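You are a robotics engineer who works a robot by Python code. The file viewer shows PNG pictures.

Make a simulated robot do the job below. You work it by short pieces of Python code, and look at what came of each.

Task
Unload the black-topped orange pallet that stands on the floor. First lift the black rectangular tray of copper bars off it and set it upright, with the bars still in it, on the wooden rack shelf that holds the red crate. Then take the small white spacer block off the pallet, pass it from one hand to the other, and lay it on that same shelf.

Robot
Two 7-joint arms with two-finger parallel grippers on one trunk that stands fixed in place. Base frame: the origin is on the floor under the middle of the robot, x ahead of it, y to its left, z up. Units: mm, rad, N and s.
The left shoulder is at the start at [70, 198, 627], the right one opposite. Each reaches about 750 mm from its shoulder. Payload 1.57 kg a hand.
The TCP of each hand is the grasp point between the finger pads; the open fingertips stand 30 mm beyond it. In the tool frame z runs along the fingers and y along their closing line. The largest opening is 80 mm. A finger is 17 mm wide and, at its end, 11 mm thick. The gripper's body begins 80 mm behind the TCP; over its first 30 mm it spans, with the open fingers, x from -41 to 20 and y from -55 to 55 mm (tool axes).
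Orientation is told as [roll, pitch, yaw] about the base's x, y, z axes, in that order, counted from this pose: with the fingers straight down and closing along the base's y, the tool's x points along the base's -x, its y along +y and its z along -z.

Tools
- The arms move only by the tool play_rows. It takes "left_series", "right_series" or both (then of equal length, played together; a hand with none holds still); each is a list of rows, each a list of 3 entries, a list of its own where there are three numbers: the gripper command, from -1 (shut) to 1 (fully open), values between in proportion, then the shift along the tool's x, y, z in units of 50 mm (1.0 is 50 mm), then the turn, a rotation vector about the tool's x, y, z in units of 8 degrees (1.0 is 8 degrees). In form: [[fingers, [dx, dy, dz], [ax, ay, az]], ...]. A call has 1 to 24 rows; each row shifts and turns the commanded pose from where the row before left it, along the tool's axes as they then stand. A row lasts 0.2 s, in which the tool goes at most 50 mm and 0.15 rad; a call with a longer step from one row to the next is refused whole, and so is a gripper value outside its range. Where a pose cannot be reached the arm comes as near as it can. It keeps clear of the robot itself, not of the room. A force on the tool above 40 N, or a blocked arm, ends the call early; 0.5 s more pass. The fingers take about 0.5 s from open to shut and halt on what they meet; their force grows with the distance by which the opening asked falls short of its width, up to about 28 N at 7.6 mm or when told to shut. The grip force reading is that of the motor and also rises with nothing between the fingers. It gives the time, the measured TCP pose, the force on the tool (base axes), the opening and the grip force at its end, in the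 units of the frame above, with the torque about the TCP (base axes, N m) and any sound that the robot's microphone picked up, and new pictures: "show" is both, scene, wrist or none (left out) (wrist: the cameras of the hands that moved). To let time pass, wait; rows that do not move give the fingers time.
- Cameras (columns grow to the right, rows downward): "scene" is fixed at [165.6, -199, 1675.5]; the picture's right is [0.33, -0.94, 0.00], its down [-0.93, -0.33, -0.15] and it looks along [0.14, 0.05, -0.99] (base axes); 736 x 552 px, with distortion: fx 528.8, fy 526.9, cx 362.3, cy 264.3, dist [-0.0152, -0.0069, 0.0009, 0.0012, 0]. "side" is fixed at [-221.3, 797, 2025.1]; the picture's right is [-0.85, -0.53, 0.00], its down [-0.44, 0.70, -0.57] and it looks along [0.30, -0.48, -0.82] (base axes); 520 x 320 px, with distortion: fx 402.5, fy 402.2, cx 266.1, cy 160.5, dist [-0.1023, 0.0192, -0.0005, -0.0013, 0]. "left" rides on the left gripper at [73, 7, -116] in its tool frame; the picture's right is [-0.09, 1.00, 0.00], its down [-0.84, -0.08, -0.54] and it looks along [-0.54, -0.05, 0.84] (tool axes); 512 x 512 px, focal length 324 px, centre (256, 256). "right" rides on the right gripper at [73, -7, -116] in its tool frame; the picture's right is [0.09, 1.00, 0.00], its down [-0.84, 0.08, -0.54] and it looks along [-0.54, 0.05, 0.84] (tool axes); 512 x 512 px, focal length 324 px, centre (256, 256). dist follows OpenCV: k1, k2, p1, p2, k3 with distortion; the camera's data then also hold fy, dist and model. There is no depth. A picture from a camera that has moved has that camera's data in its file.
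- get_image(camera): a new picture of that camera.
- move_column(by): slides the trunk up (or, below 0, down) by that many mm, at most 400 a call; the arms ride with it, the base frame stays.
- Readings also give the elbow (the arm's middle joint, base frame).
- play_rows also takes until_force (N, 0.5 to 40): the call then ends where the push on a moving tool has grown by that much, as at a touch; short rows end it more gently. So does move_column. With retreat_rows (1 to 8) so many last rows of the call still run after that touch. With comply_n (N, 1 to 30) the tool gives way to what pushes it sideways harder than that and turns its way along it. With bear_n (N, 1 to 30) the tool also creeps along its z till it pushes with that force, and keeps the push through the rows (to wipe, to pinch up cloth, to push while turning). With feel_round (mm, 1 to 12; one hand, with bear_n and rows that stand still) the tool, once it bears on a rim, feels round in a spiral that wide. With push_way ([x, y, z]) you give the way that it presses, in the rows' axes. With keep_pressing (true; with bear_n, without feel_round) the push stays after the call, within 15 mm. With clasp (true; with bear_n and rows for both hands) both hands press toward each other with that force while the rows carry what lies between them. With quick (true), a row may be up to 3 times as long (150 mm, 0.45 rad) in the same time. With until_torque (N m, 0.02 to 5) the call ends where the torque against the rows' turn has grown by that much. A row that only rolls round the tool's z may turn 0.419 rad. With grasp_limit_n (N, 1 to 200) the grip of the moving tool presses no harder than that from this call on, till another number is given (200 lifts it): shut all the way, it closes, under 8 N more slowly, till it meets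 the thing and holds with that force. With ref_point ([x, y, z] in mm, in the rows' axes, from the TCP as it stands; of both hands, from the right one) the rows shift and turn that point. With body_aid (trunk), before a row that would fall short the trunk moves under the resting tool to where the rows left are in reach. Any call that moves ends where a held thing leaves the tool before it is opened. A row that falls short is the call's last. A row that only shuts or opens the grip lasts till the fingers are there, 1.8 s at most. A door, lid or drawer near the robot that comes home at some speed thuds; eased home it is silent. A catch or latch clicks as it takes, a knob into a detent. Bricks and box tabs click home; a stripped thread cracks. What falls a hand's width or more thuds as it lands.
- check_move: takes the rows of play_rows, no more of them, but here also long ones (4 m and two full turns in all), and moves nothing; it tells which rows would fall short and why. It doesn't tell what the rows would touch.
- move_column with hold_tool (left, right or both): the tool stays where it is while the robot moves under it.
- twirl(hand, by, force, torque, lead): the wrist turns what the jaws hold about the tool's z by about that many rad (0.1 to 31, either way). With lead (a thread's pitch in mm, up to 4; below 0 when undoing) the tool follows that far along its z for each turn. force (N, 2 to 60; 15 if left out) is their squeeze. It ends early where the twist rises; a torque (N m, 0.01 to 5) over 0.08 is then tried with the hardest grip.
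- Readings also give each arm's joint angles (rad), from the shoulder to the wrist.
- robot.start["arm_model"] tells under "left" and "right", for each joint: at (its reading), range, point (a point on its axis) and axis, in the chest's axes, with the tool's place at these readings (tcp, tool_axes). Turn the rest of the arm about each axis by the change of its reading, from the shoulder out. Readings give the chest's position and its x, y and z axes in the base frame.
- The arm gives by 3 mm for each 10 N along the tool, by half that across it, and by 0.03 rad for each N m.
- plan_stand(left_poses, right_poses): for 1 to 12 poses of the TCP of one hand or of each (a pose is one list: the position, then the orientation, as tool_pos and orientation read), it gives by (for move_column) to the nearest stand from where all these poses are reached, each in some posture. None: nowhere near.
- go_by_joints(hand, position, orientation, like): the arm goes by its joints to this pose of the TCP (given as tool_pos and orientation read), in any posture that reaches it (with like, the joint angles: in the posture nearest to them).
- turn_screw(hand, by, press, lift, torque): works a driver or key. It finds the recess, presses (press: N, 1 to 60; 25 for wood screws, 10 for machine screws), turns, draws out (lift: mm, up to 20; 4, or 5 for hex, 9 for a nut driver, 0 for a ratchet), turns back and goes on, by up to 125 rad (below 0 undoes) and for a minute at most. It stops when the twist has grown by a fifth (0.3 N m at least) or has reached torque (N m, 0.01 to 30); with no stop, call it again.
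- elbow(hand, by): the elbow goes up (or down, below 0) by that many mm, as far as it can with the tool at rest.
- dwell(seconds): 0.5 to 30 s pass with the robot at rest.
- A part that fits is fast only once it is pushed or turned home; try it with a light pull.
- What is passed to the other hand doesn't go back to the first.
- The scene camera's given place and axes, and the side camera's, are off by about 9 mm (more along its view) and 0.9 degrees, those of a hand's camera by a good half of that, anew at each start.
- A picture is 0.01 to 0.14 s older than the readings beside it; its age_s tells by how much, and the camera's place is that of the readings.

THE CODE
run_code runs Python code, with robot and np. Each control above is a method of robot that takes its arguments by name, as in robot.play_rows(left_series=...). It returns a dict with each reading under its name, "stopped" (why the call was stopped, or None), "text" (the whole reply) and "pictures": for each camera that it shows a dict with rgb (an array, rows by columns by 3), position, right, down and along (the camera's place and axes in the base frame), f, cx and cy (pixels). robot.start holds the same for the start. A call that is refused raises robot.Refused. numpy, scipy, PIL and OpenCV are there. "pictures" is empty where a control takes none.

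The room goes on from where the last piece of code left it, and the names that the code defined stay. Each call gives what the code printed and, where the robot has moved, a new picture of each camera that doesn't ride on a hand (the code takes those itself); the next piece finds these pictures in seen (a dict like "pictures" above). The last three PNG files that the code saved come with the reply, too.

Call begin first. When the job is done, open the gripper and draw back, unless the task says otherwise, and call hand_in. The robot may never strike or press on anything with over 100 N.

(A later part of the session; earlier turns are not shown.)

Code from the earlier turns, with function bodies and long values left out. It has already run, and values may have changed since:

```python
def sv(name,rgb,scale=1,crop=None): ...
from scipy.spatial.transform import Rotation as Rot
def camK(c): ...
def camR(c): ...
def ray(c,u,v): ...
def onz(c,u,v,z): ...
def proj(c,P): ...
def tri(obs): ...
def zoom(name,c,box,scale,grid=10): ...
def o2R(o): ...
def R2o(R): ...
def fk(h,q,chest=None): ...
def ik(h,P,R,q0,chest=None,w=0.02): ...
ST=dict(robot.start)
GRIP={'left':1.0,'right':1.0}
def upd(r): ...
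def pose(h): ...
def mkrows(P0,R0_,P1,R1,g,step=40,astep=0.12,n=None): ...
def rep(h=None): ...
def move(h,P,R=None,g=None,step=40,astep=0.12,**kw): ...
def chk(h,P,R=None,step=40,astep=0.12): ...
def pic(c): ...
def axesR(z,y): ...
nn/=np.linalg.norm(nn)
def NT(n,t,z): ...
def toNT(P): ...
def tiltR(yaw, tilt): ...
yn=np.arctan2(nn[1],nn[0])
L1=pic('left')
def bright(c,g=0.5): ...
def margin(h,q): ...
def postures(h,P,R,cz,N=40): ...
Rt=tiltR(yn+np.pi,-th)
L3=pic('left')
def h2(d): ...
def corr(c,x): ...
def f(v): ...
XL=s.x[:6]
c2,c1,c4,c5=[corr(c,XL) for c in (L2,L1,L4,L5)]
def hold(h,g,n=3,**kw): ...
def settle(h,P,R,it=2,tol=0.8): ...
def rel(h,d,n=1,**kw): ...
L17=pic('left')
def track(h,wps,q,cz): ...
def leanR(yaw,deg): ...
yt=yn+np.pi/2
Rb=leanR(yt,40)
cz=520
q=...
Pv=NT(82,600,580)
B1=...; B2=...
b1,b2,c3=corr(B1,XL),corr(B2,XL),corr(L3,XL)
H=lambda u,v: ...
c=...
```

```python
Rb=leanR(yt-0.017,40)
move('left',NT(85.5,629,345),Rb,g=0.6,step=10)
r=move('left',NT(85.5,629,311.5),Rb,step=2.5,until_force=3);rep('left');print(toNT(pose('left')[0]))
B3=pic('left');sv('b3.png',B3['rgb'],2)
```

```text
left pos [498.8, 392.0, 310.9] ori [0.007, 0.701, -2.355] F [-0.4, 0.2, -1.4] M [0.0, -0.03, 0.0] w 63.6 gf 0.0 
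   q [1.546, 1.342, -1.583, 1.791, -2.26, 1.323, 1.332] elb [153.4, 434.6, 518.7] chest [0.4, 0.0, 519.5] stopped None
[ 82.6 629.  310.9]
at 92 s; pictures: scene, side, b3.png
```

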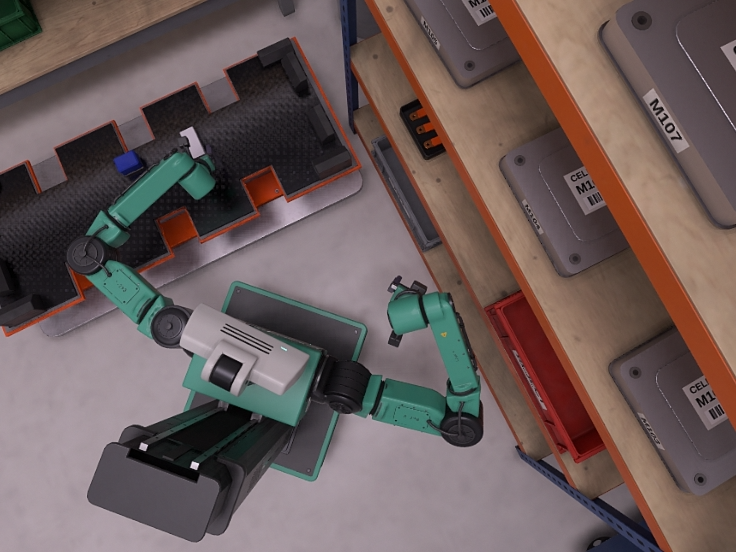

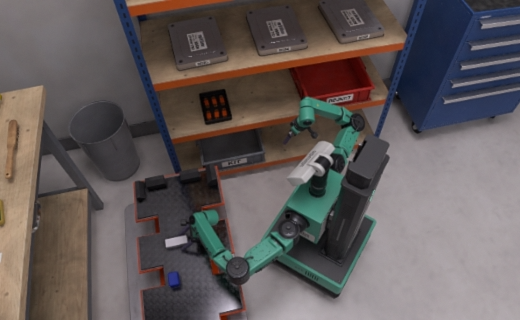

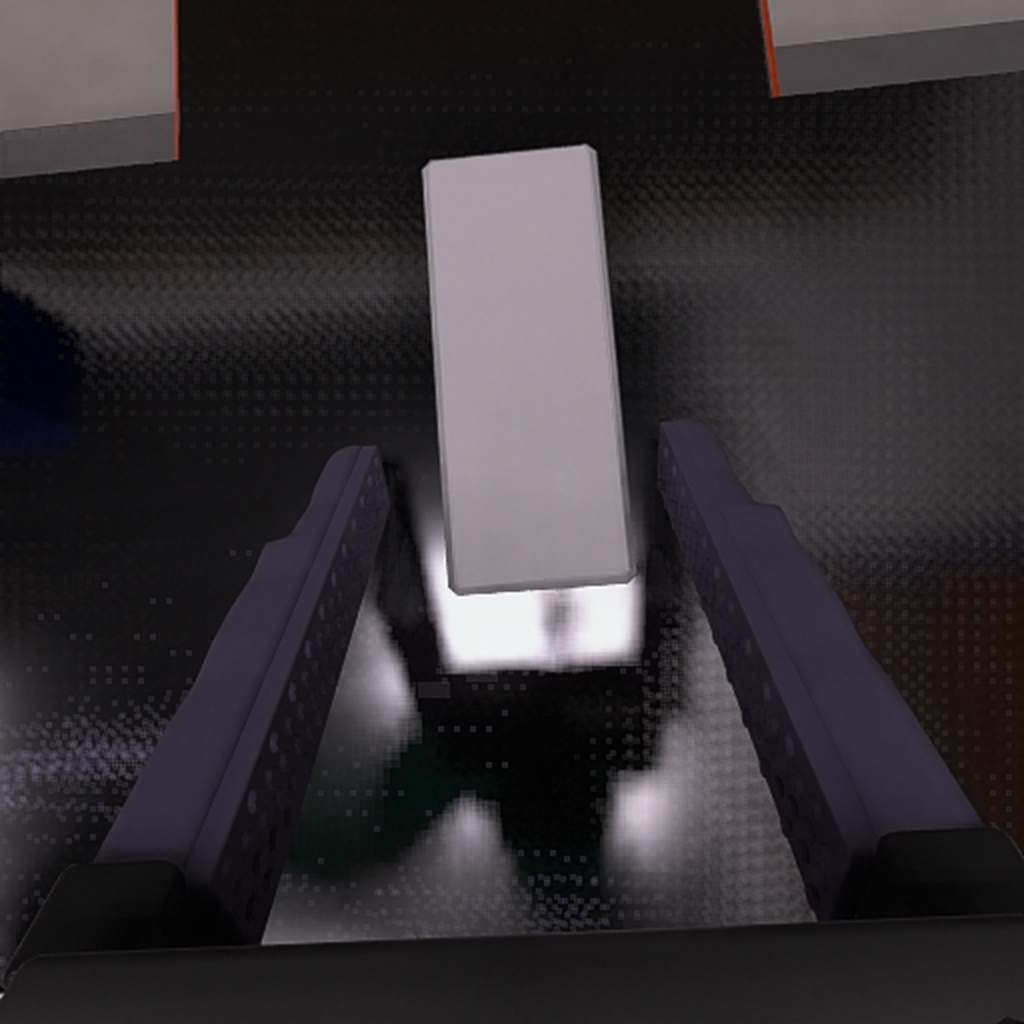

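```python
rel('left',nn*1.8,2);print(toNT(pose('left')[0]))
GRIP['left']=-1
upd(robot.play_rows(left_series=[[g,[0,0,0],[0,0,0]] for g in (0.4,0.25,0.1,0.0,-0.15,-0.4,-1,-1,-1)]));rep('left')
PbG,RbG=pose('left');print(toNT(PbG))
B4=pic('left')
move('left',PbG+[0,0,30],Rb,step=5);hold('left',-1,4);rep('left')
B5=pic('left');sv('b4.png',B4['rgb'],1.5);sv('b5.png',B5['rgb'],1.5)
```

```text
[ 84.4 628.8 311.3]
left pos [500.7, 389.0, 310.0] ori [0.003, 0.696, -2.367] F [-0.1, -0.9, -0.5] M [0.02, -0.04, -0.04] w 39.4 gf 27.6 
   q [1.545, 1.337, -1.58, 1.785, -2.255, 1.323, 1.321] elb [155.8, 434.1, 518.5] chest [0.5, 0.1, 519.5] stopped None
[ 86.1 628.2 310. ]
left pos [500.5, 389.9, 339.9] ori [0.005, 0.698, -2.356] F [0.3, 0.1, -1.9] M [-0.03, 0.08, 0.01] w 39.4 gf 27.2 
   q [1.588, 1.346, -1.532, 1.794, -2.218, 1.393, 1.278] elb [152.4, 435.1, 523.5] chest [0.5, 0.1, 519.5] stopped None
at 97 s; pictures: scene, side, b4.png, b5.png
```

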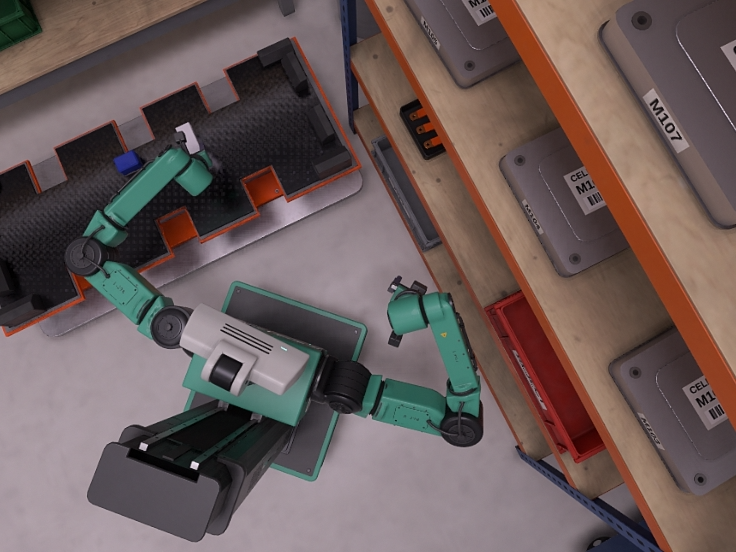

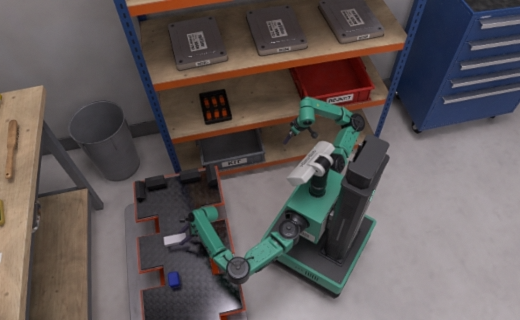

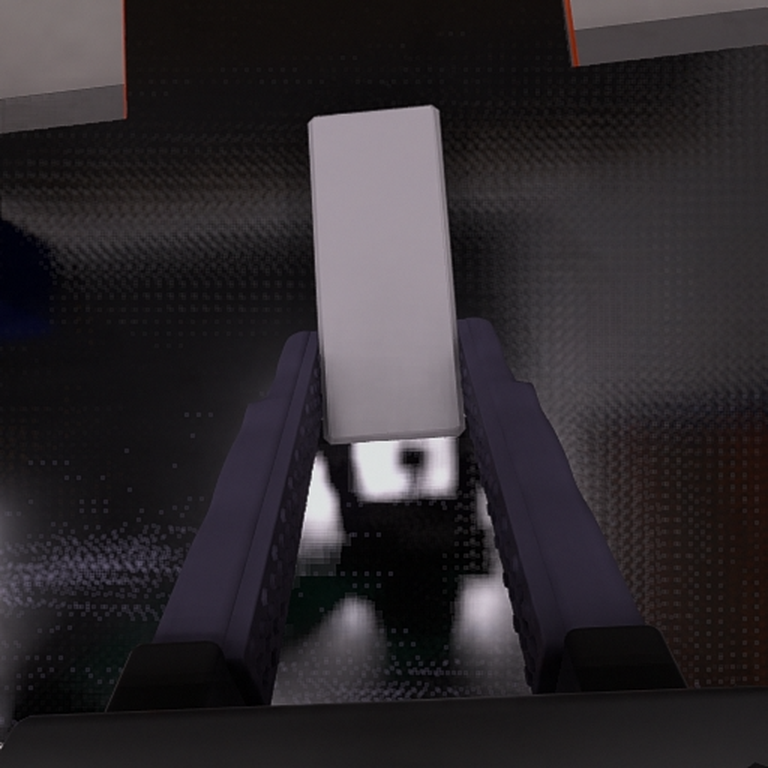

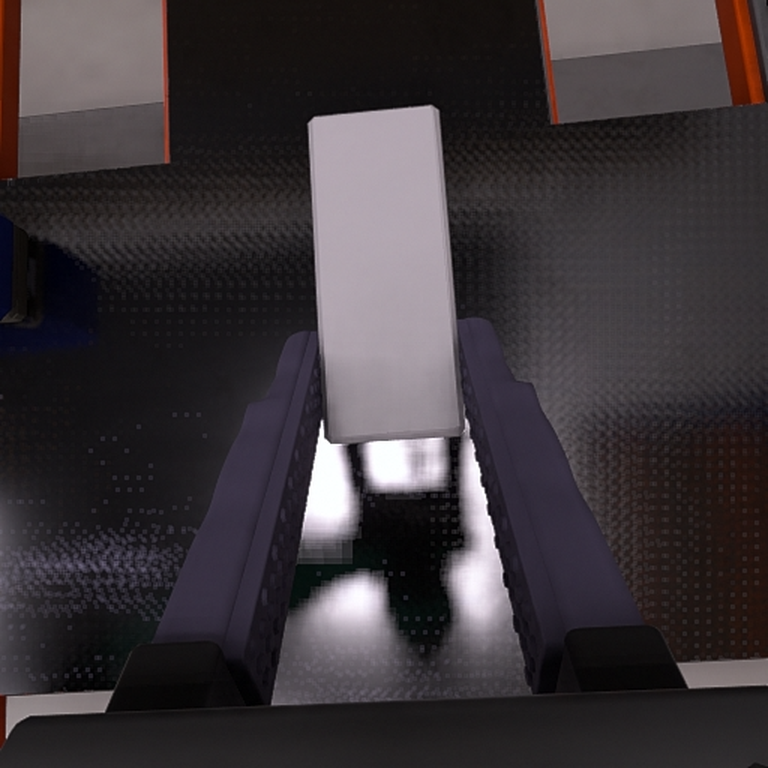

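```python
move('left',NT(86,600,450),Rb,step=20)
upd(robot.move_column(by=100))
PL=np.array([380,39,580.]);RL=leanR(-np.pi/2,40)
Pm,Rm=NT(180,470,580),leanR(-0.4,40)
c=chk('left',Pm,Rm);print(c)
if c.startswith('every'):
    move('left',Pm,Rm,step=20,astep=.09)
    c=chk('left',PL,RL);print(c)
    if c.startswith('every'): move('left',PL,RL,step=20,astep=.09)
rep('left')
RR=leanR(np.pi/2,40);PR=np.array([380,-39,581.]);PRpre=PR-RR[:,2]*80
track('right',[pose('right'),(PRpre,RR),(PR,RR)],np.array(ST['right_joint angles']),ST['chest position'][2])
print(chk('right',PRpre,RR))
```

```text
every row is in reach
every row is in reach
left pos [380.3, 38.6, 580.2] ori [0.009, 0.698, 1.576] F [-0.5, -0.2, -1.6] M [0.05, -0.03, 0.01] w 39.4 gf 27.3 
   q [1.623, 1.004, -1.333, 1.861, -1.012, 1.29, -0.698] elb [225.5, 395.3, 642.8] chest [1.8, 0.3, 626.3] stopped None
right [ 2.36  1.09 -2.04  1.79 -0.62  1.31 -0.95] margin 0.17 err 0.0 elbow [ 410.7 -170.3  715.4] wrist [429.4 104.5 803.1]
right [ 2.25  1.   -2.09  1.91 -0.68  1.06 -0.92] margin 0.48 err 0.0 elbow [ 418.7 -145.   713.3] wrist [393.4 141.2 741.8]
every row is in reach
at 107 s; pictures: scene, side
```

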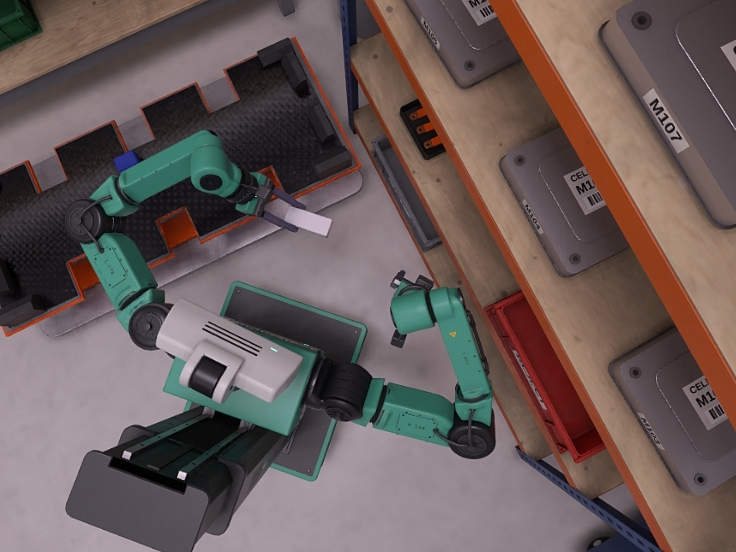

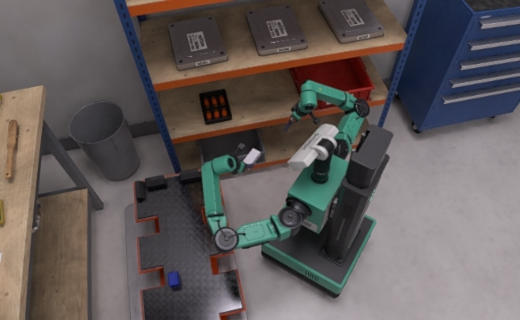

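```python
yL=-1.85;dL=np.array([np.cos(yL),np.sin(yL),0]);Pc=np.array([360,20,580.])
PL=Pc-39*dL;RL=leanR(yL,40);RR=leanR(yL+np.pi,40);PR=Pc+39*dL+[0,0,1];PRpre=PR-RR[:,2]*80
track('right',[pose('right'),(PRpre,RR),(PR,RR)],np.array(ST['right_joint angles']),ST['chest position'][2])
c=chk('left',PL,RL);print(c)
if c.startswith('every'): move('left',PL,RL,step=15,astep=.08)
c=chk('right',PRpre,RR);print(c)
if c.startswith('every'): move('right',PRpre,RR,g=0.8,step=20,astep=.09)
rep();print(toNT(ST['right_elbow']))
H1=pic('right');H2=pic('left');sv('h1.png',H1['rgb'],2);sv('h2.png',H2['rgb'],1.5)
```

```text
right [ 2.51  1.21 -2.02  2.09 -0.79  1.16 -0.45] margin 0.17 err 0.0 elbow [ 399.6 -201.   710.5] wrist [350.6  67.6 803.1]
right [ 2.38  1.04 -2.09  2.14 -0.89  0.88 -0.4 ] margin 0.37 err 0.0 elbow [ 409.9 -162.   723.7] wrist [326.1 112.9 741.8]
every row is in reach
every row is in reach
left pos [370.5, 57.8, 580.7] ori [-0.002, 0.698, 1.291] F [0.6, 0.7, -1.3] M [0.06, 0.02, 0.0] w 39.4 gf 26.8 
   q [1.546, 0.97, -1.267, 1.756, -0.935, 1.48, -1.002] elb [235.0, 390.6, 631.0] chest [1.9, -0.6, 627.5] stopped None
right pos [334.0, -66.6, 642.8] ori [-0.003, 0.693, -1.853] F [0.1, 0.1, 0.4] M [0.01, -0.01, -0.01] w 71.7 gf 0.1 
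   q [2.513, 1.213, -2.014, 2.101, -0.789, 1.168, -0.443] elb [145.8, -426.5, 711.3] chest [1.9, -0.6, 627.5] stopped None
[ 402.4 -203.1  711.3]
at 113 s; pictures: scene, side, h1.png, h2.png
```

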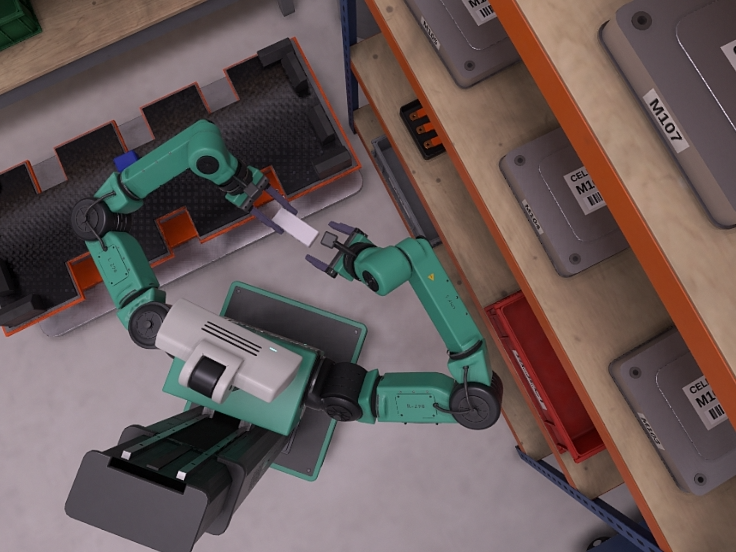

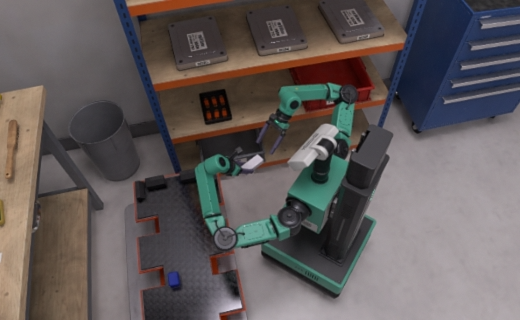

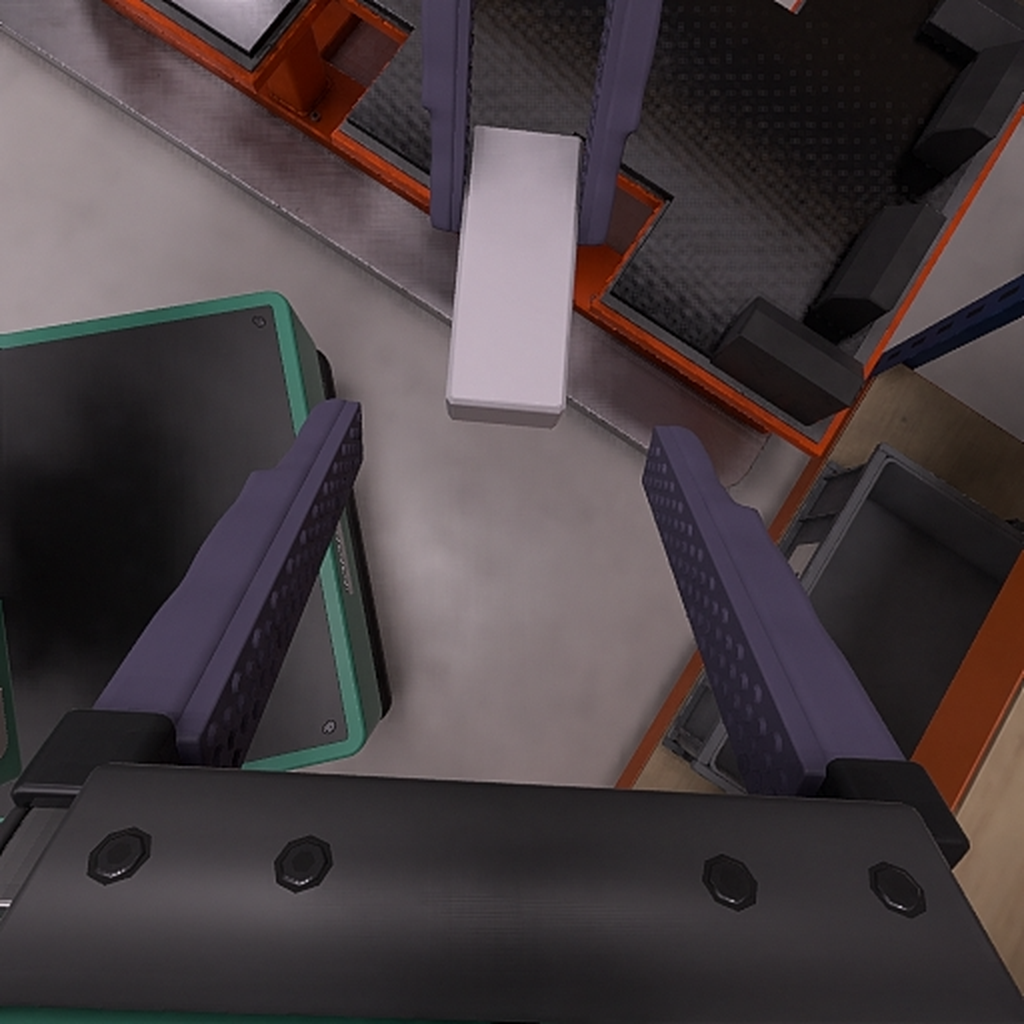

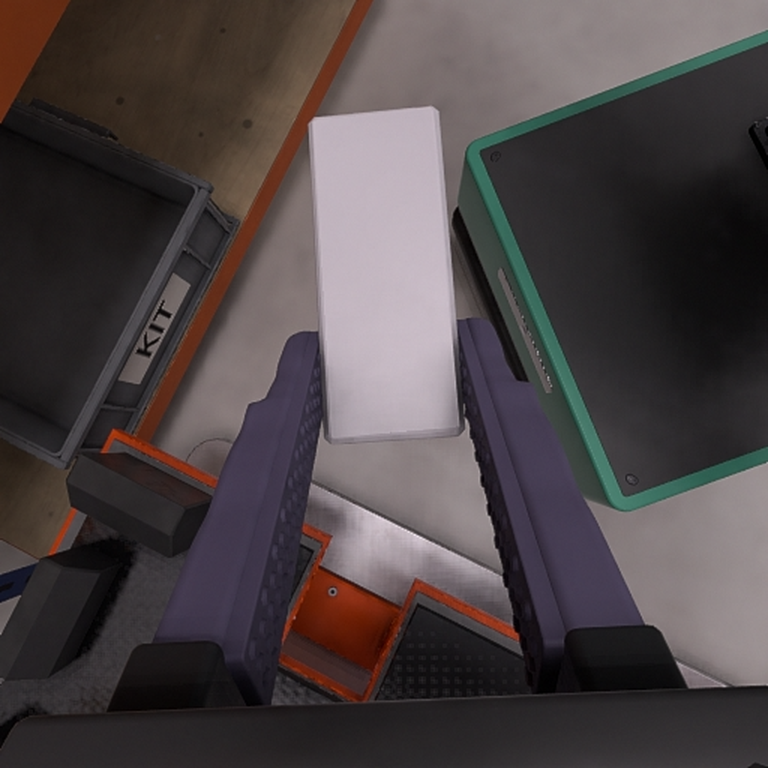

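```python
PL0,RL0=pose('left');PR=PL0+78*dL+[0,0,0.5]
r=move('right',PR,RR,step=4,until_force=3);rep();print(pose('right')[0]-PR)
H3=pic('right');H4=pic('left');sv('h3.png',H3['rgb'],2);sv('h4.png',H4['rgb'],2)
```

```text
left pos [370.5, 57.8, 580.8] ori [-0.002, 0.698, 1.291] F [-0.5, 0.3, -2.4] M [0.04, -0.02, -0.02] w 39.4 gf 27.6 
   q [1.546, 0.97, -1.267, 1.756, -0.934, 1.48, -1.002] elb [235.0, 390.6, 631.0] chest [2.1, -0.5, 627.5] stopped None
right pos [349.2, -18.0, 581.1] ori [0.006, 0.698, -1.845] F [-0.1, -0.8, -0.3] M [0.0, -0.02, -0.02] w 71.7 gf 0.1 
   q [2.358, 1.059, -2.058, 2.152, -0.915, 0.895, -0.382] elb [180.6, -403.5, 719.6] chest [2.1, -0.5, 627.5] stopped None
[ 0.19603925 -0.82053417 -0.1       ]
at 118 s; pictures: scene, side, h3.png, h4.png
```

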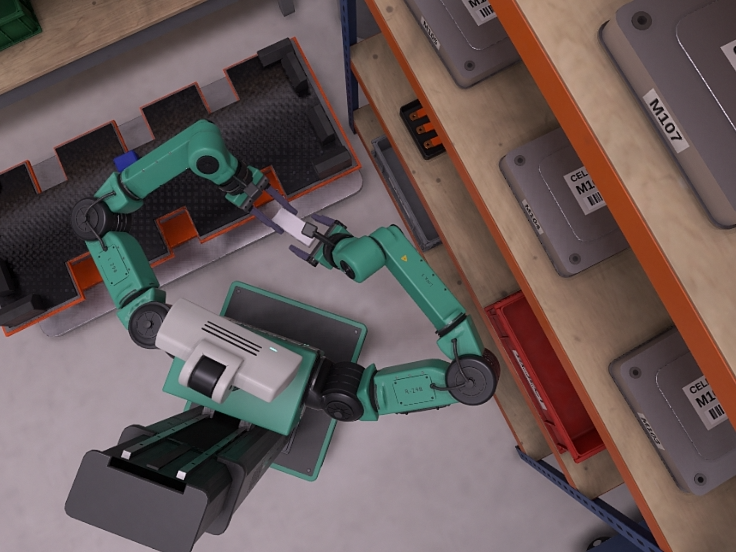

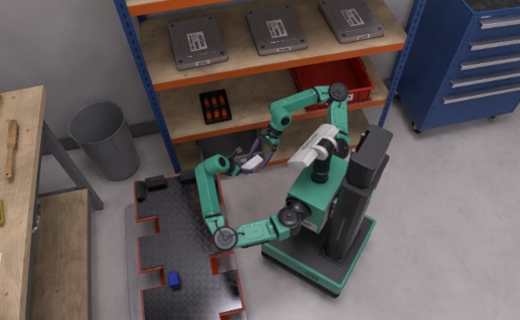

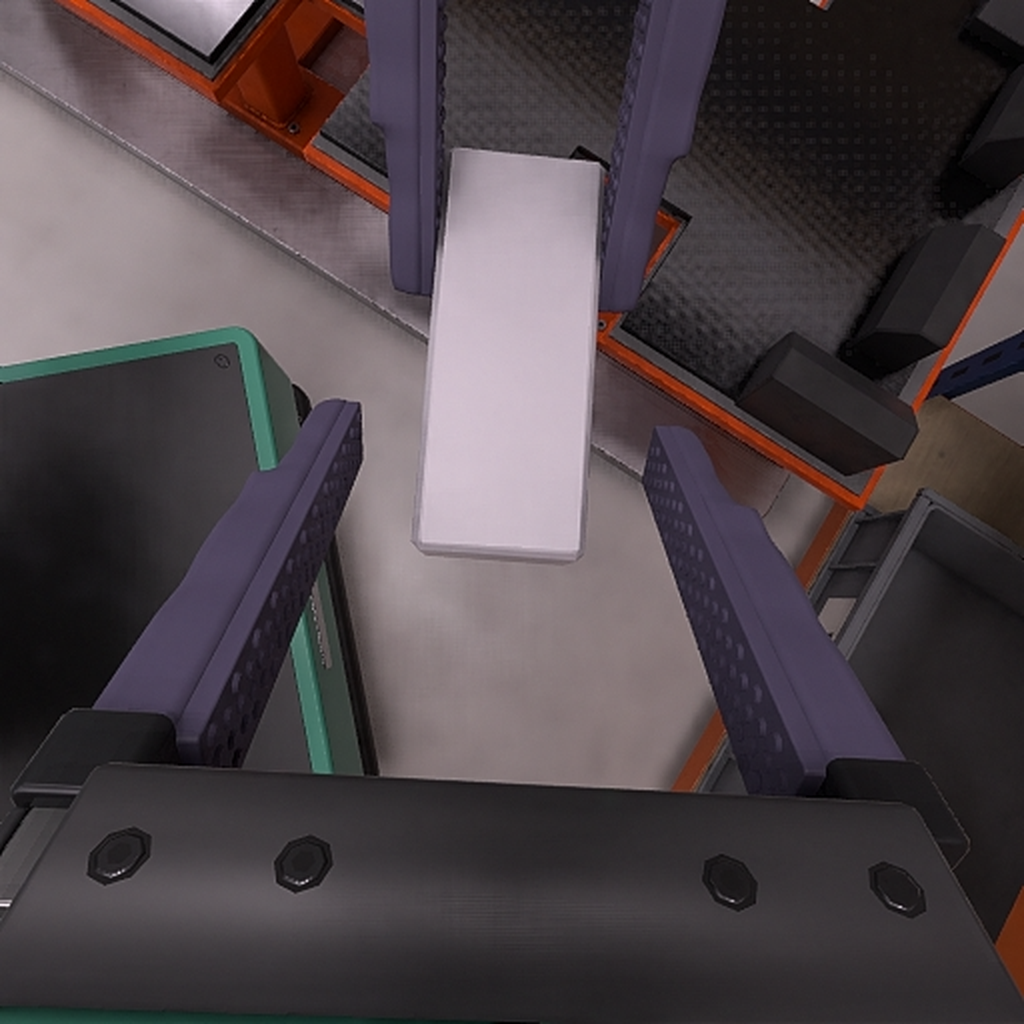

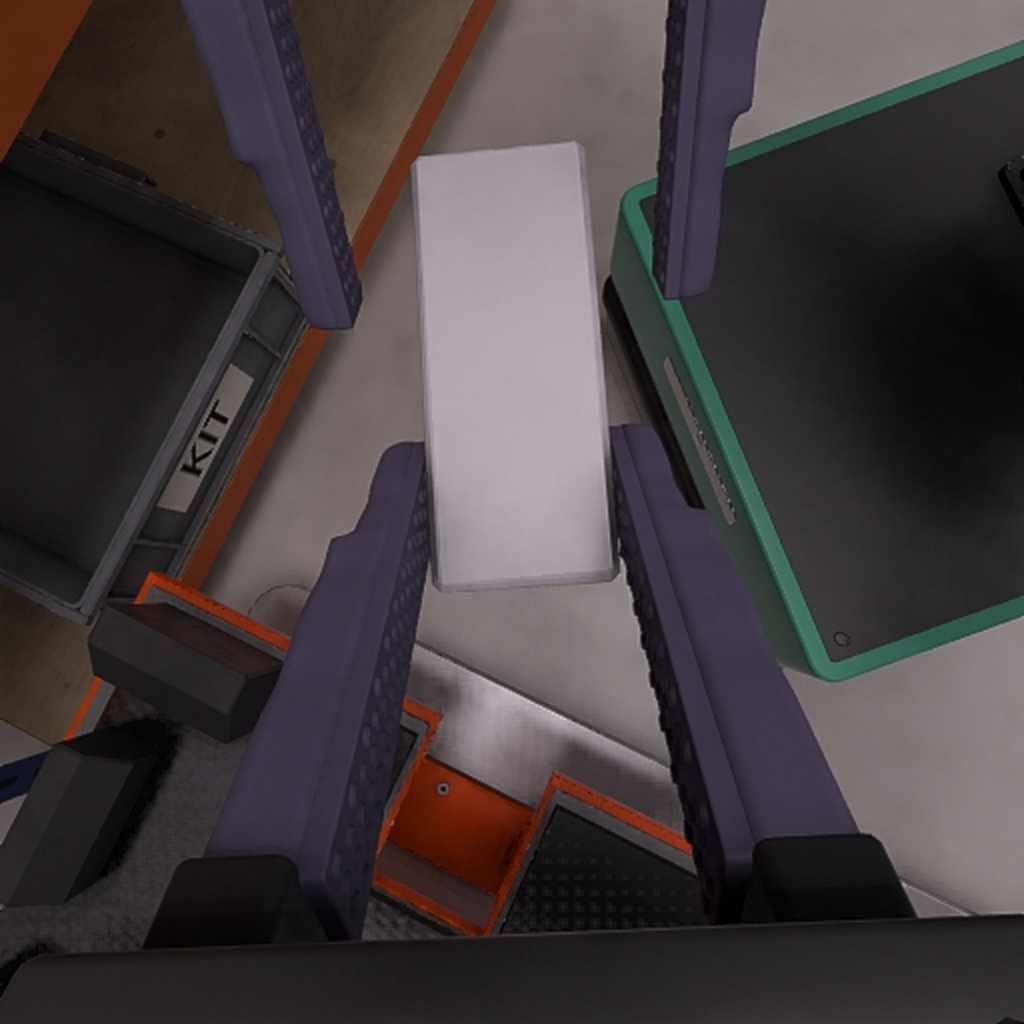

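```python
GRIP['right']=-1
upd(robot.play_rows(right_series=[[g,[0,0,0],[0,0,0]] for g in (0.55,0.35,0.2,0.1,0.0,-0.15,-0.4,-1,-1,-1,-1)]));rep()
H5=pic('right');sv('h5.png',H5['rgb'],1.5)
```

```text
left pos [370.5, 57.6, 580.9] ori [0.001, 0.697, 1.295] F [0.5, -0.5, -1.4] M [0.05, 0.06, 0.11] w 39.4 gf 27.1 
   q [1.546, 0.97, -1.267, 1.756, -0.935, 1.478, -0.998] elb [235.0, 390.6, 631.0] chest [2.0, -0.6, 627.5] stopped None
right pos [348.0, -18.5, 579.4] ori [0.002, 0.7, -1.848] F [0.0, 0.3, 0.2] M [0.0, 0.02, -0.01] w 39.3 gf 27.5 
   q [2.356, 1.061, -2.056, 2.154, -0.915, 0.895, -0.38] elb [178.2, -404.9, 718.7] chest [2.0, -0.6, 627.5] stopped None
at 121 s; pictures: scene, side, h5.png
```

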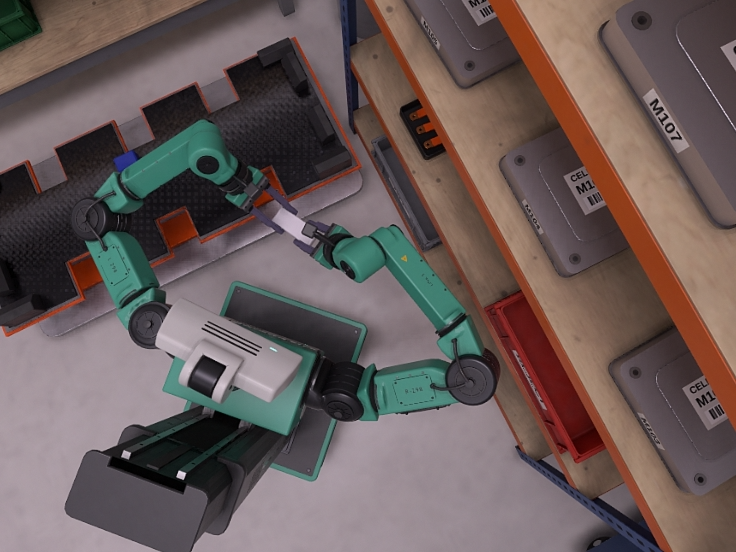

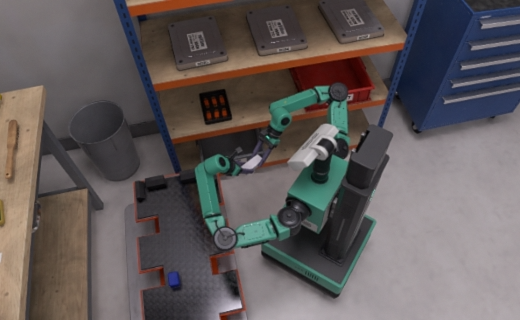

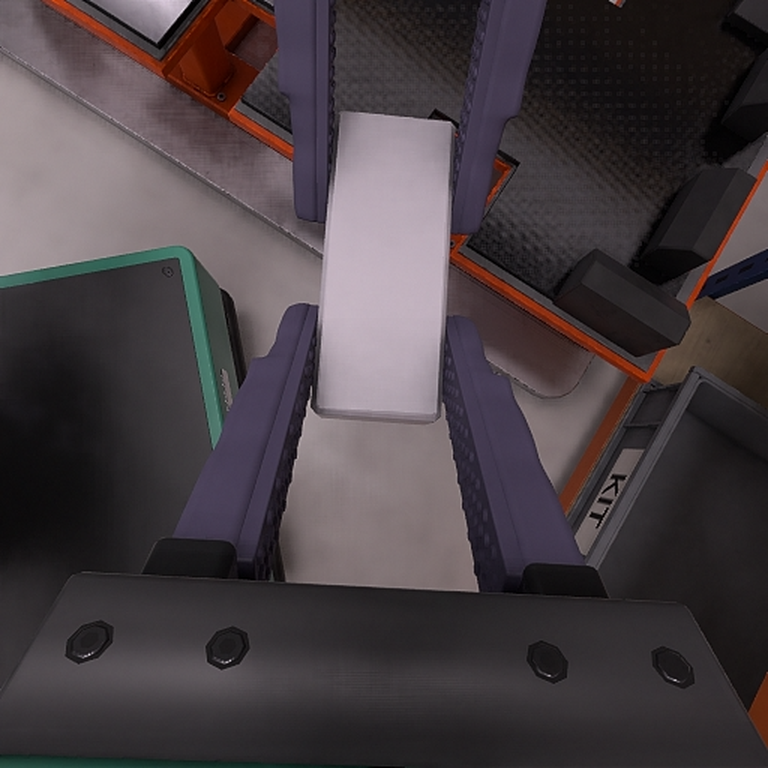

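```python
GRIP['left']=0.8
upd(robot.play_rows(left_series=[[g,[0,0,0],[0,0,0]] for g in (-0.2,0.05,0.2,0.5,0.8,0.8)]));rep()
P0,R0_=pose('left');move('left',P0-R0_[:,2]*80,R0_,step=12)
Pk,Rk=NT(230,430,660),leanR(-1.0,40)
c=chk('left',Pk,Rk);print(c)
if c.startswith('every'): move('left',Pk,Rk,g=1,step=25,astep=.1)
rep()
H6=pic('right');sv('h6.png',H6['rgb'],1.5)
cz=ST['chest position'][2]
for yaw,Pp in [(yn,NT(625,120,545)),(yn+0.5,NT(625,110,545)),(yn+0.8,NT(630,100,545))]:
    print(yaw)
    Rp=leanR(yaw,40)
    track('right',[pose('right'),(NT(440,170,570),leanR(0.5,40)),(NT(520,140,560),Rp),(Pp,Rp),(Pp-[0,0,42],Rp)],np.array(ST['right_joint angles']),cz)
```

```text
left pos [370.3, 57.4, 581.1] ori [-0.006, 0.702, 1.292] F [-0.2, -1.4, -0.5] M [-0.01, -0.01, 0.03] w 72.3 gf 0.2 
   q [1.545, 0.972, -1.265, 1.759, -0.935, 1.475, -1.0] elb [231.0, 391.4, 632.0] chest [2.0, -0.6, 627.5] stopped None
right pos [348.0, -18.7, 579.2] ori [0.002, 0.699, -1.849] F [0.5, 0.2, -0.7] M [-0.06, 0.01, 0.02] w 39.3 gf 27.8 
   q [2.354, 1.061, -2.056, 2.154, -0.915, 0.897, -0.382] elb [181.0, -402.8, 719.9] chest [2.0, -0.6, 627.5] stopped None
every row is in reach
left pos [465.9, 147.1, 660.5] ori [-0.004, 0.693, 2.142] F [-0.9, 0.3, -0.6] M [0.01, -0.02, 0.0] w 79.9 gf 0.1 
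   q [1.808, 1.089, -1.248, 1.585, -1.157, 1.457, -0.387] elb [203.3, 409.6, 659.7] chest [1.5, 0.4, 621.7] stopped None
right pos [348.0, -18.5, 579.2] ori [0.002, 0.699, -1.849] F [0.2, -1.0, -0.1] M [-0.08, 0.06, 0.0] w 39.3 gf 27.6 
   q [2.365, 1.058, -2.047, 2.143, -0.899, 0.911, -0.382] elb [179.7, -404.4, 716.0] chest [1.5, 0.4, 621.7] stopped None
-0.7740832290413228
right [ 2.54  1.44 -2.18  2.09 -1.4   1.13  0.17] margin 0.35 err 0.0 elbow [ 391.5 -236.7  659.5] wrist [400.6  40.9 730.9]
right [ 2.49  0.92 -2.21  1.88 -1.74  1.55  1.57] margin 0.35 err 0.0 elbow [ 400.6 -145.2  746.6] wrist [385.1 140.  720.9]
right [ 2.4   1.   -2.28  1.6  -1.82  1.37  1.28] margin 0.28 err 0.0 elbow [ 410.3 -155.1  722.8] wrist [490.1 120.  705.9]
right [ 2.34  1.01 -2.32  1.64 -1.88  1.3   1.36] margin 0.25 err 0.0 elbow [ 415.3 -152.8  712.6] wrist [490.1 120.  663.9]
-0.27408322904132276
right [ 2.54  1.44 -2.18  2.09 -1.4   1.13  0.17] margin 0.35 err 0.0 elbow [ 391.5 -236.7  659.5] wrist [400.6  40.9 730.9]
right [ 2.55  1.25 -2.21  2.03 -1.77  1.34  1.  ] margin 0.36 err 0.0 elbow [ 398.5 -210.4  695.4] wrist [401.6  75.2 720.9]
right [ 2.48  1.33 -2.26  1.71 -1.76  1.16  0.65] margin 0.3 err 0.0 elbow [ 399.8 -219.1  674.3] wrist [506.6  45.2 705.9]
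right [ 2.41  1.36 -2.31  1.75 -1.83  1.07  0.7 ] margin 0.26 err 0.0 elbow [ 400.6 -221.4  664.3] wrist [506.6  45.2 663.9]
0.025916770958677282
right [ 2.54  1.44 -2.18  2.09 -1.4   1.13  0.17] margin 0.35 err 0.0 elbow [ 391.5 -236.7  659.5] wrist [400.6  40.9 730.9]
right [ 2.55  1.42 -2.2   2.01 -1.67  1.23  0.57] margin 0.36 err 0.0 elbow [ 392.  -235.4  661.9] wrist [426.   43.1 720.9]
right [ 2.47  1.46 -2.26  1.64 -1.56  1.09  0.14] margin 0.31 err 0.0 elbow [ 392.  -238.3  649.7] wrist [536.    3.1 705.9]
right [ 2.41  1.5  -2.31  1.67 -1.61  0.98  0.16] margin 0.26 err 0.0 elbow [ 390.1 -242.5  639.1] wrist [536.    3.1 663.9]
at 127 s; pictures: scene, side, h6.png
```

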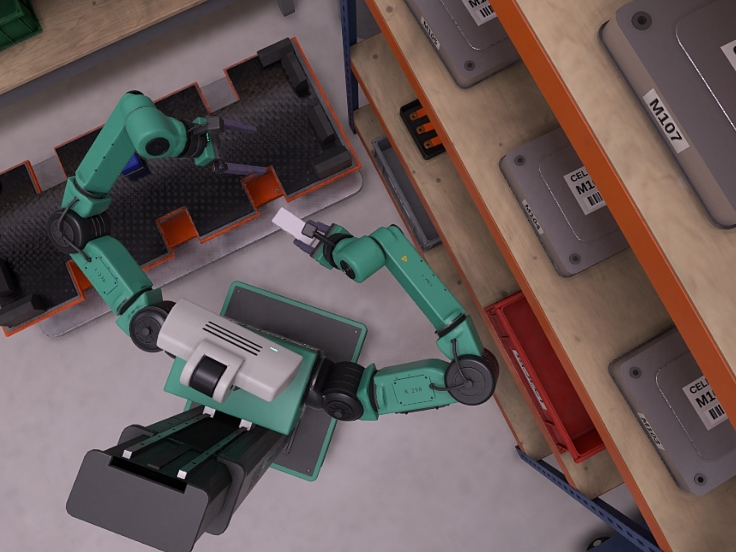

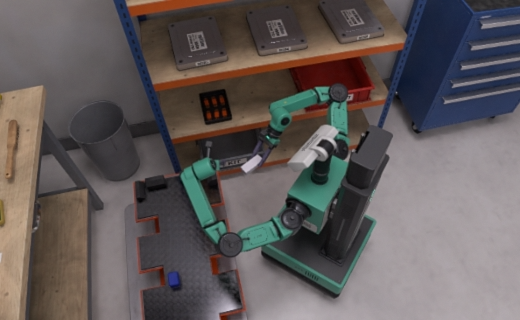

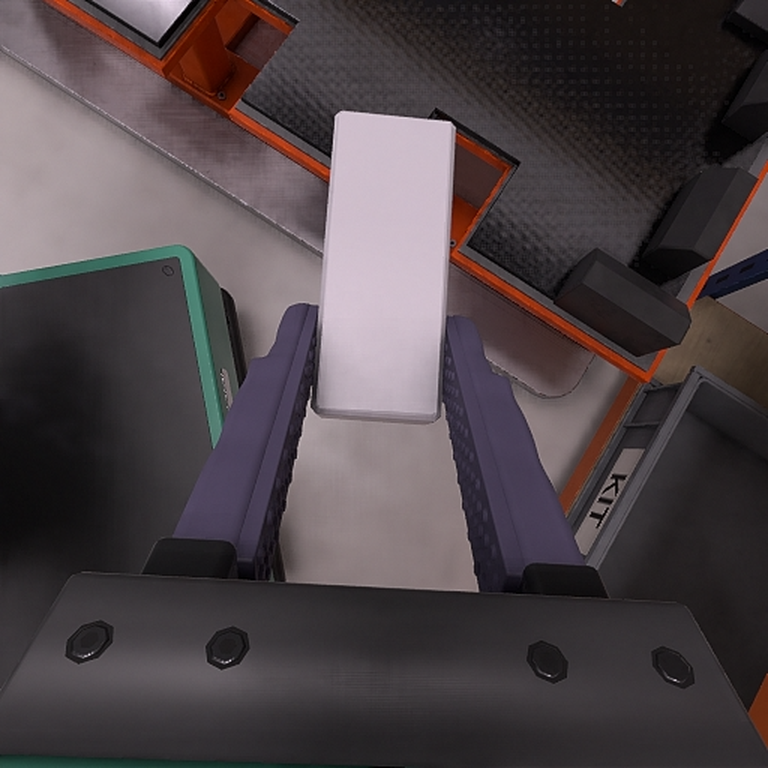

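```python
Rp=leanR(yn,40)
for P,R_ in [(NT(420,170,560),leanR(0.5,40)),(NT(490,140,545),Rp),(NT(620,130,535),Rp)]:
    c=chk('right',P,R_);print(c)
    if not c.startswith('every'): break
    r=move('right',P,R_,step=15,astep=.08);rep('right');print(toNT(pose('right')[0]),toNT(ST['right_elbow']))
    if r['stopped']:break
H7=pic('right');sv('h7.png',bright(H7,.8)['rgb'],1.5)
```

```text
every row is in reach
right pos [420.8, -170.6, 561.8] ori [-0.001, 0.697, -2.64] F [1.0, -0.1, -0.8] M [-0.06, 0.06, -0.05] w 39.3 gf 27.7 
   q [2.482, 1.443, -2.108, 2.168, -1.436, 1.133, 0.243] elb [115.9, -445.9, 656.7] chest [1.4, 0.1, 621.7] stopped None
[420.2 172.2 561.8] [ 394.6 -237.8  656.7]
every row is in reach
right pos [447.3, -241.8, 544.0] ori [0.002, 0.698, 2.368] F [-0.1, 0.4, 0.3] M [0.07, 0.03, -0.01] w 39.3 gf 27.4 
   q [2.447, 0.927, -2.149, 1.997, -1.754, 1.609, 1.681] elb [191.9, -385.0, 738.0] chest [1.7, -1.3, 620.3] stopped None
[488.9 139.8 544. ] [ 406.4 -141.1  738. ]
every row is in reach
right pos [535.2, -340.6, 535.2] ori [0.0, 0.698, 2.37] F [-0.5, 0.1, -0.1] M [0.05, 0.0, 0.01] w 39.3 gf 27.7 
   q [2.299, 1.019, -2.15, 1.609, -1.88, 1.412, 1.3] elb [192.9, -400.1, 709.3] chest [1.1, -1.1, 619.9] stopped None
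[620.8 130.6 535.2] [ 417.6 -151.2  709.3]
at 135 s; pictures: scene, side, h7.png
```

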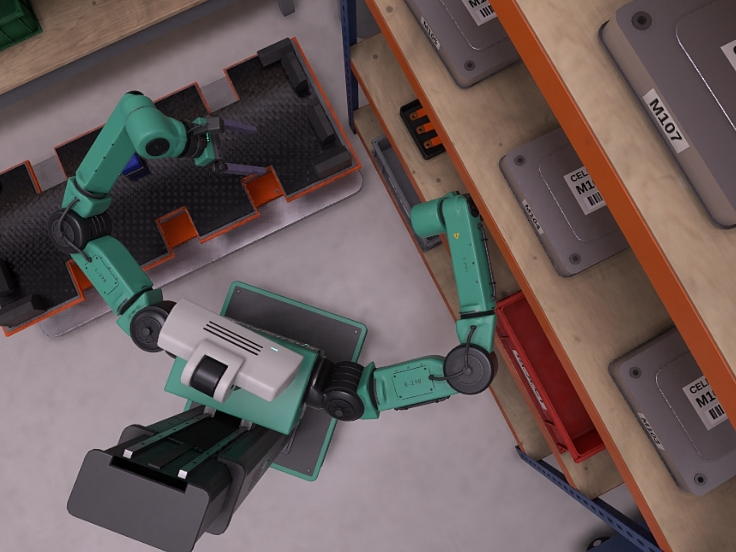

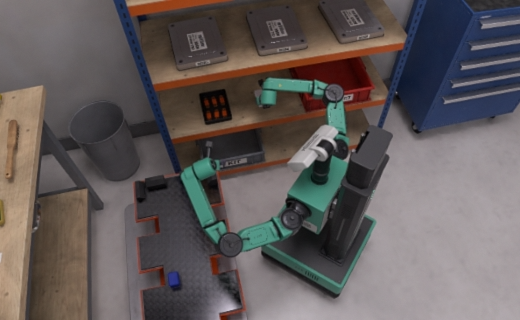

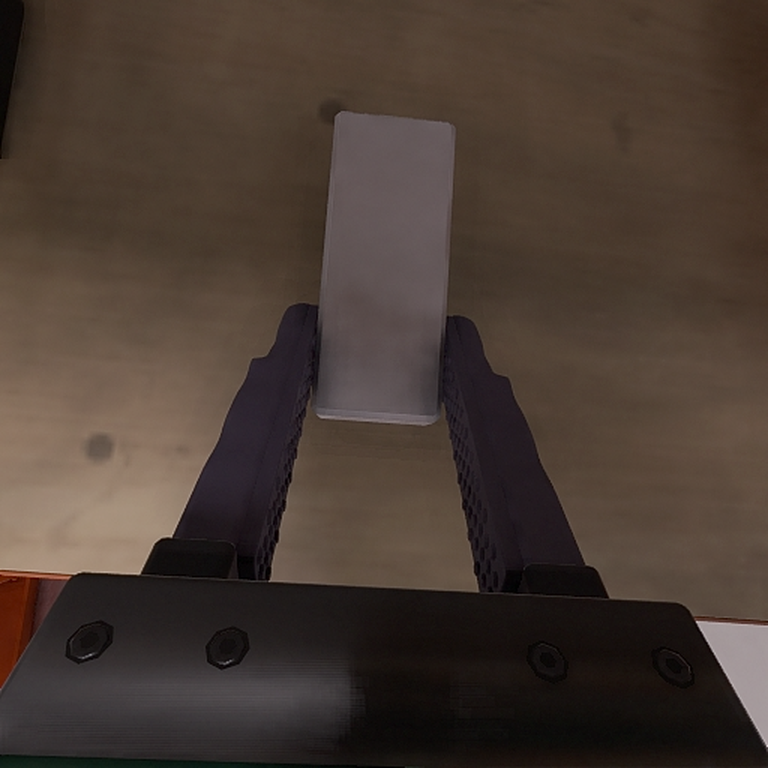

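```python
r=move('right',NT(620,130,514),Rp,step=4,until_force=3);print(toNT(pose('right')[0]))
if not r['stopped']:
    r=move('right',NT(620,130,494),Rp,step=1,until_force=3);rep('right');print(toNT(pose('right')[0]))
hold('right',-1,4);rep('right');print(toNT(pose('right')[0]))
H8=pic('right');sv('h8.png',bright(H8,.8)['rgb'],1.5)
```

```text
[619.2 129.3 514.5]
STOP stopped in row 13 (right hand): the force on the tool changed by as much as was asked; the commanded pose now lies on the row's line, as far along as the tool got
right pos [533.6, -340.1, 504.7] ori [0.0, 0.701, 2.372] F [0.9, 1.2, -0.2] M [0.01, -0.02, -0.04] w 39.3 gf 27.2 
   q [2.244, 1.035, -2.166, 1.651, -1.932, 1.368, 1.36] elb [193.7, -401.3, 700.3] chest [1.0, -1.0, 619.9] stopped stopped in row 13 (right hand): the force on the tool changed by as much as was asked; the commanded pose now lies on the row's line, as far along as the tool got
[619.3 129.8 504.7]
right pos [533.7, -340.2, 504.7] ori [0.0, 0.701, 2.372] F [0.4, 0.4, 0.0] M [0.02, 0.0, 0.02] w 39.3 gf 27.8 
   q [2.244, 1.035, -2.166, 1.651, -1.932, 1.368, 1.361] elb [193.7, -401.3, 700.3] chest [1.0, -1.0, 619.9] stopped None
[619.4 129.8 504.7]
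at 142 s; pictures: scene, side, h8.png
```

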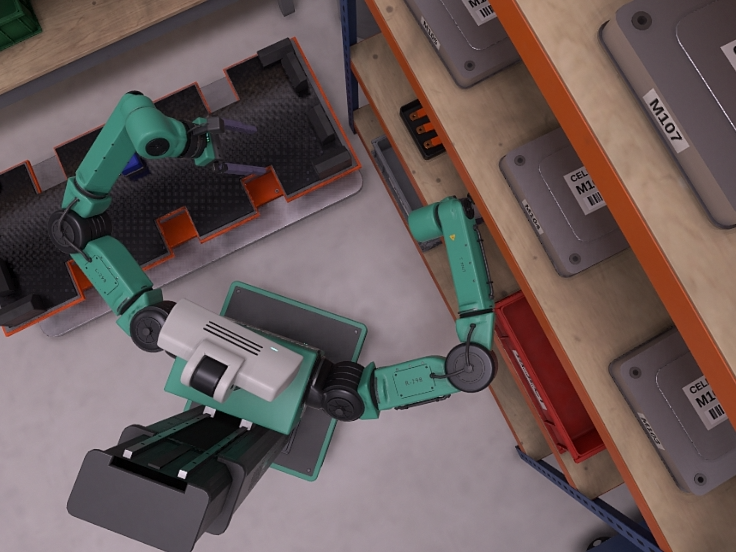

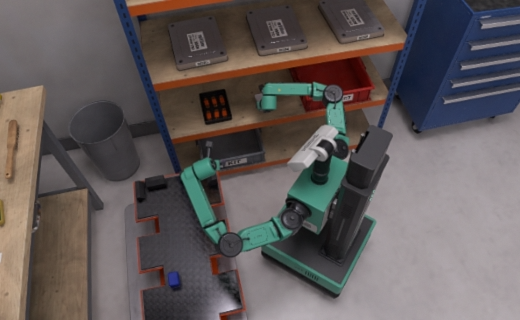

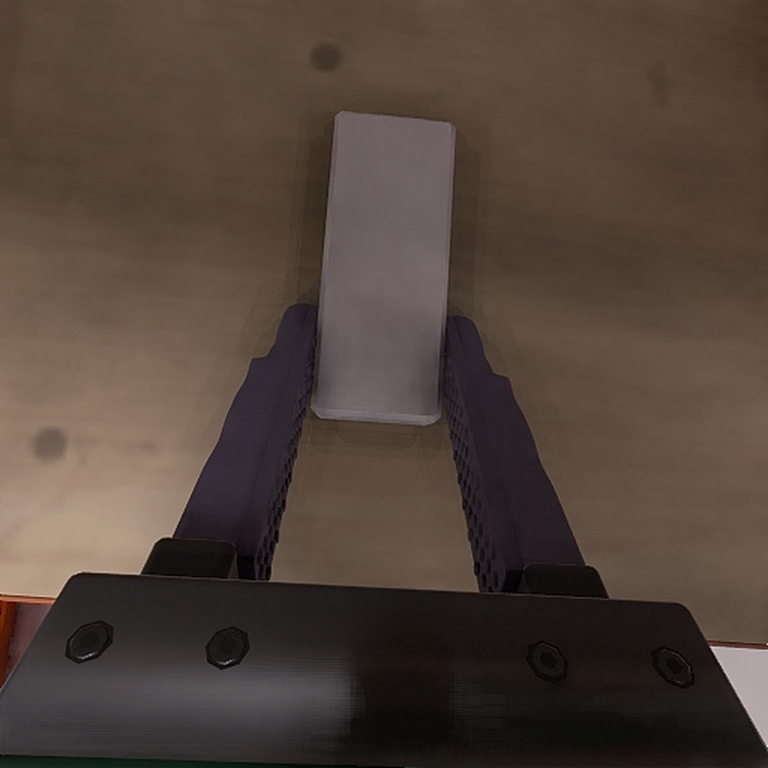

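```python
rel('right',[0,0,-0.6],2)
GRIP['right']=0.7
upd(robot.play_rows(right_series=[[g,[0,0,0],[0,0,0]] for g in (-0.2,0.0,0.1,0.25,0.5,0.7,0.7)]));rep('right')
move('right',NT(575,130,540),Rp,step=8)
Pe=NT(455,150,580);c=chk('right',Pe,Rp);print(c)
if c.startswith('every'): move('right',Pe,Rp,g=1,step=15)
rep('right')
upd(robot.dwell(seconds=2))
Pl,Rl=NT(380,400,650),leanR(yn-0.15,62);c=chk('left',Pl,Rl);print(c)
if c.startswith('every'): move('left',Pl,Rl,step=25,astep=.1)
rep('left')
E1=pic('right');E2=pic('left');sv('e1.png',bright(E1,.8)['rgb'],1.5);sv('e2.png',bright(E2,.8)['rgb'],1.5)
Dn=pic('side');sv('e3.png',Dn['rgb'],3,crop=(100,40,400,320))
```

```text
right pos [532.7, -340.2, 503.7] ori [-0.003, 0.701, 2.367] F [1.1, 0.2, 0.2] M [-0.04, 0.0, 0.0] w 68.2 gf 0.1 
   q [2.241, 1.035, -2.164, 1.651, -1.934, 1.368, 1.367] elb [193.9, -404.0, 699.7] chest [1.0, -1.0, 619.9] stopped None
every row is in reach
right pos [431.9, -212.3, 581.4] ori [0.001, 0.697, 2.366] F [-0.1, -0.4, -0.1] M [0.02, 0.02, -0.02] w 79.7 gf 0.0 
   q [2.424, 0.857, -1.984, 1.965, -1.674, 1.744, 1.703] elb [198.3, -370.8, 750.2] chest [0.9, -0.8, 619.4] stopped None
every row is in reach
left pos [550.6, 22.5, 652.1] ori [0.002, 1.078, 2.222] F [0.2, 0.0, 0.0] M [-0.03, 0.0, -0.02] w 79.9 gf 0.0 
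   q [1.628, 0.82, -1.253, 1.529, -1.312, 0.874, -0.248] elb [257.1, 363.6, 640.1] chest [1.0, -1.0, 619.4] stopped None
at 154 s; pictures: scene, side, e1.png, e2.png, e3.png
```

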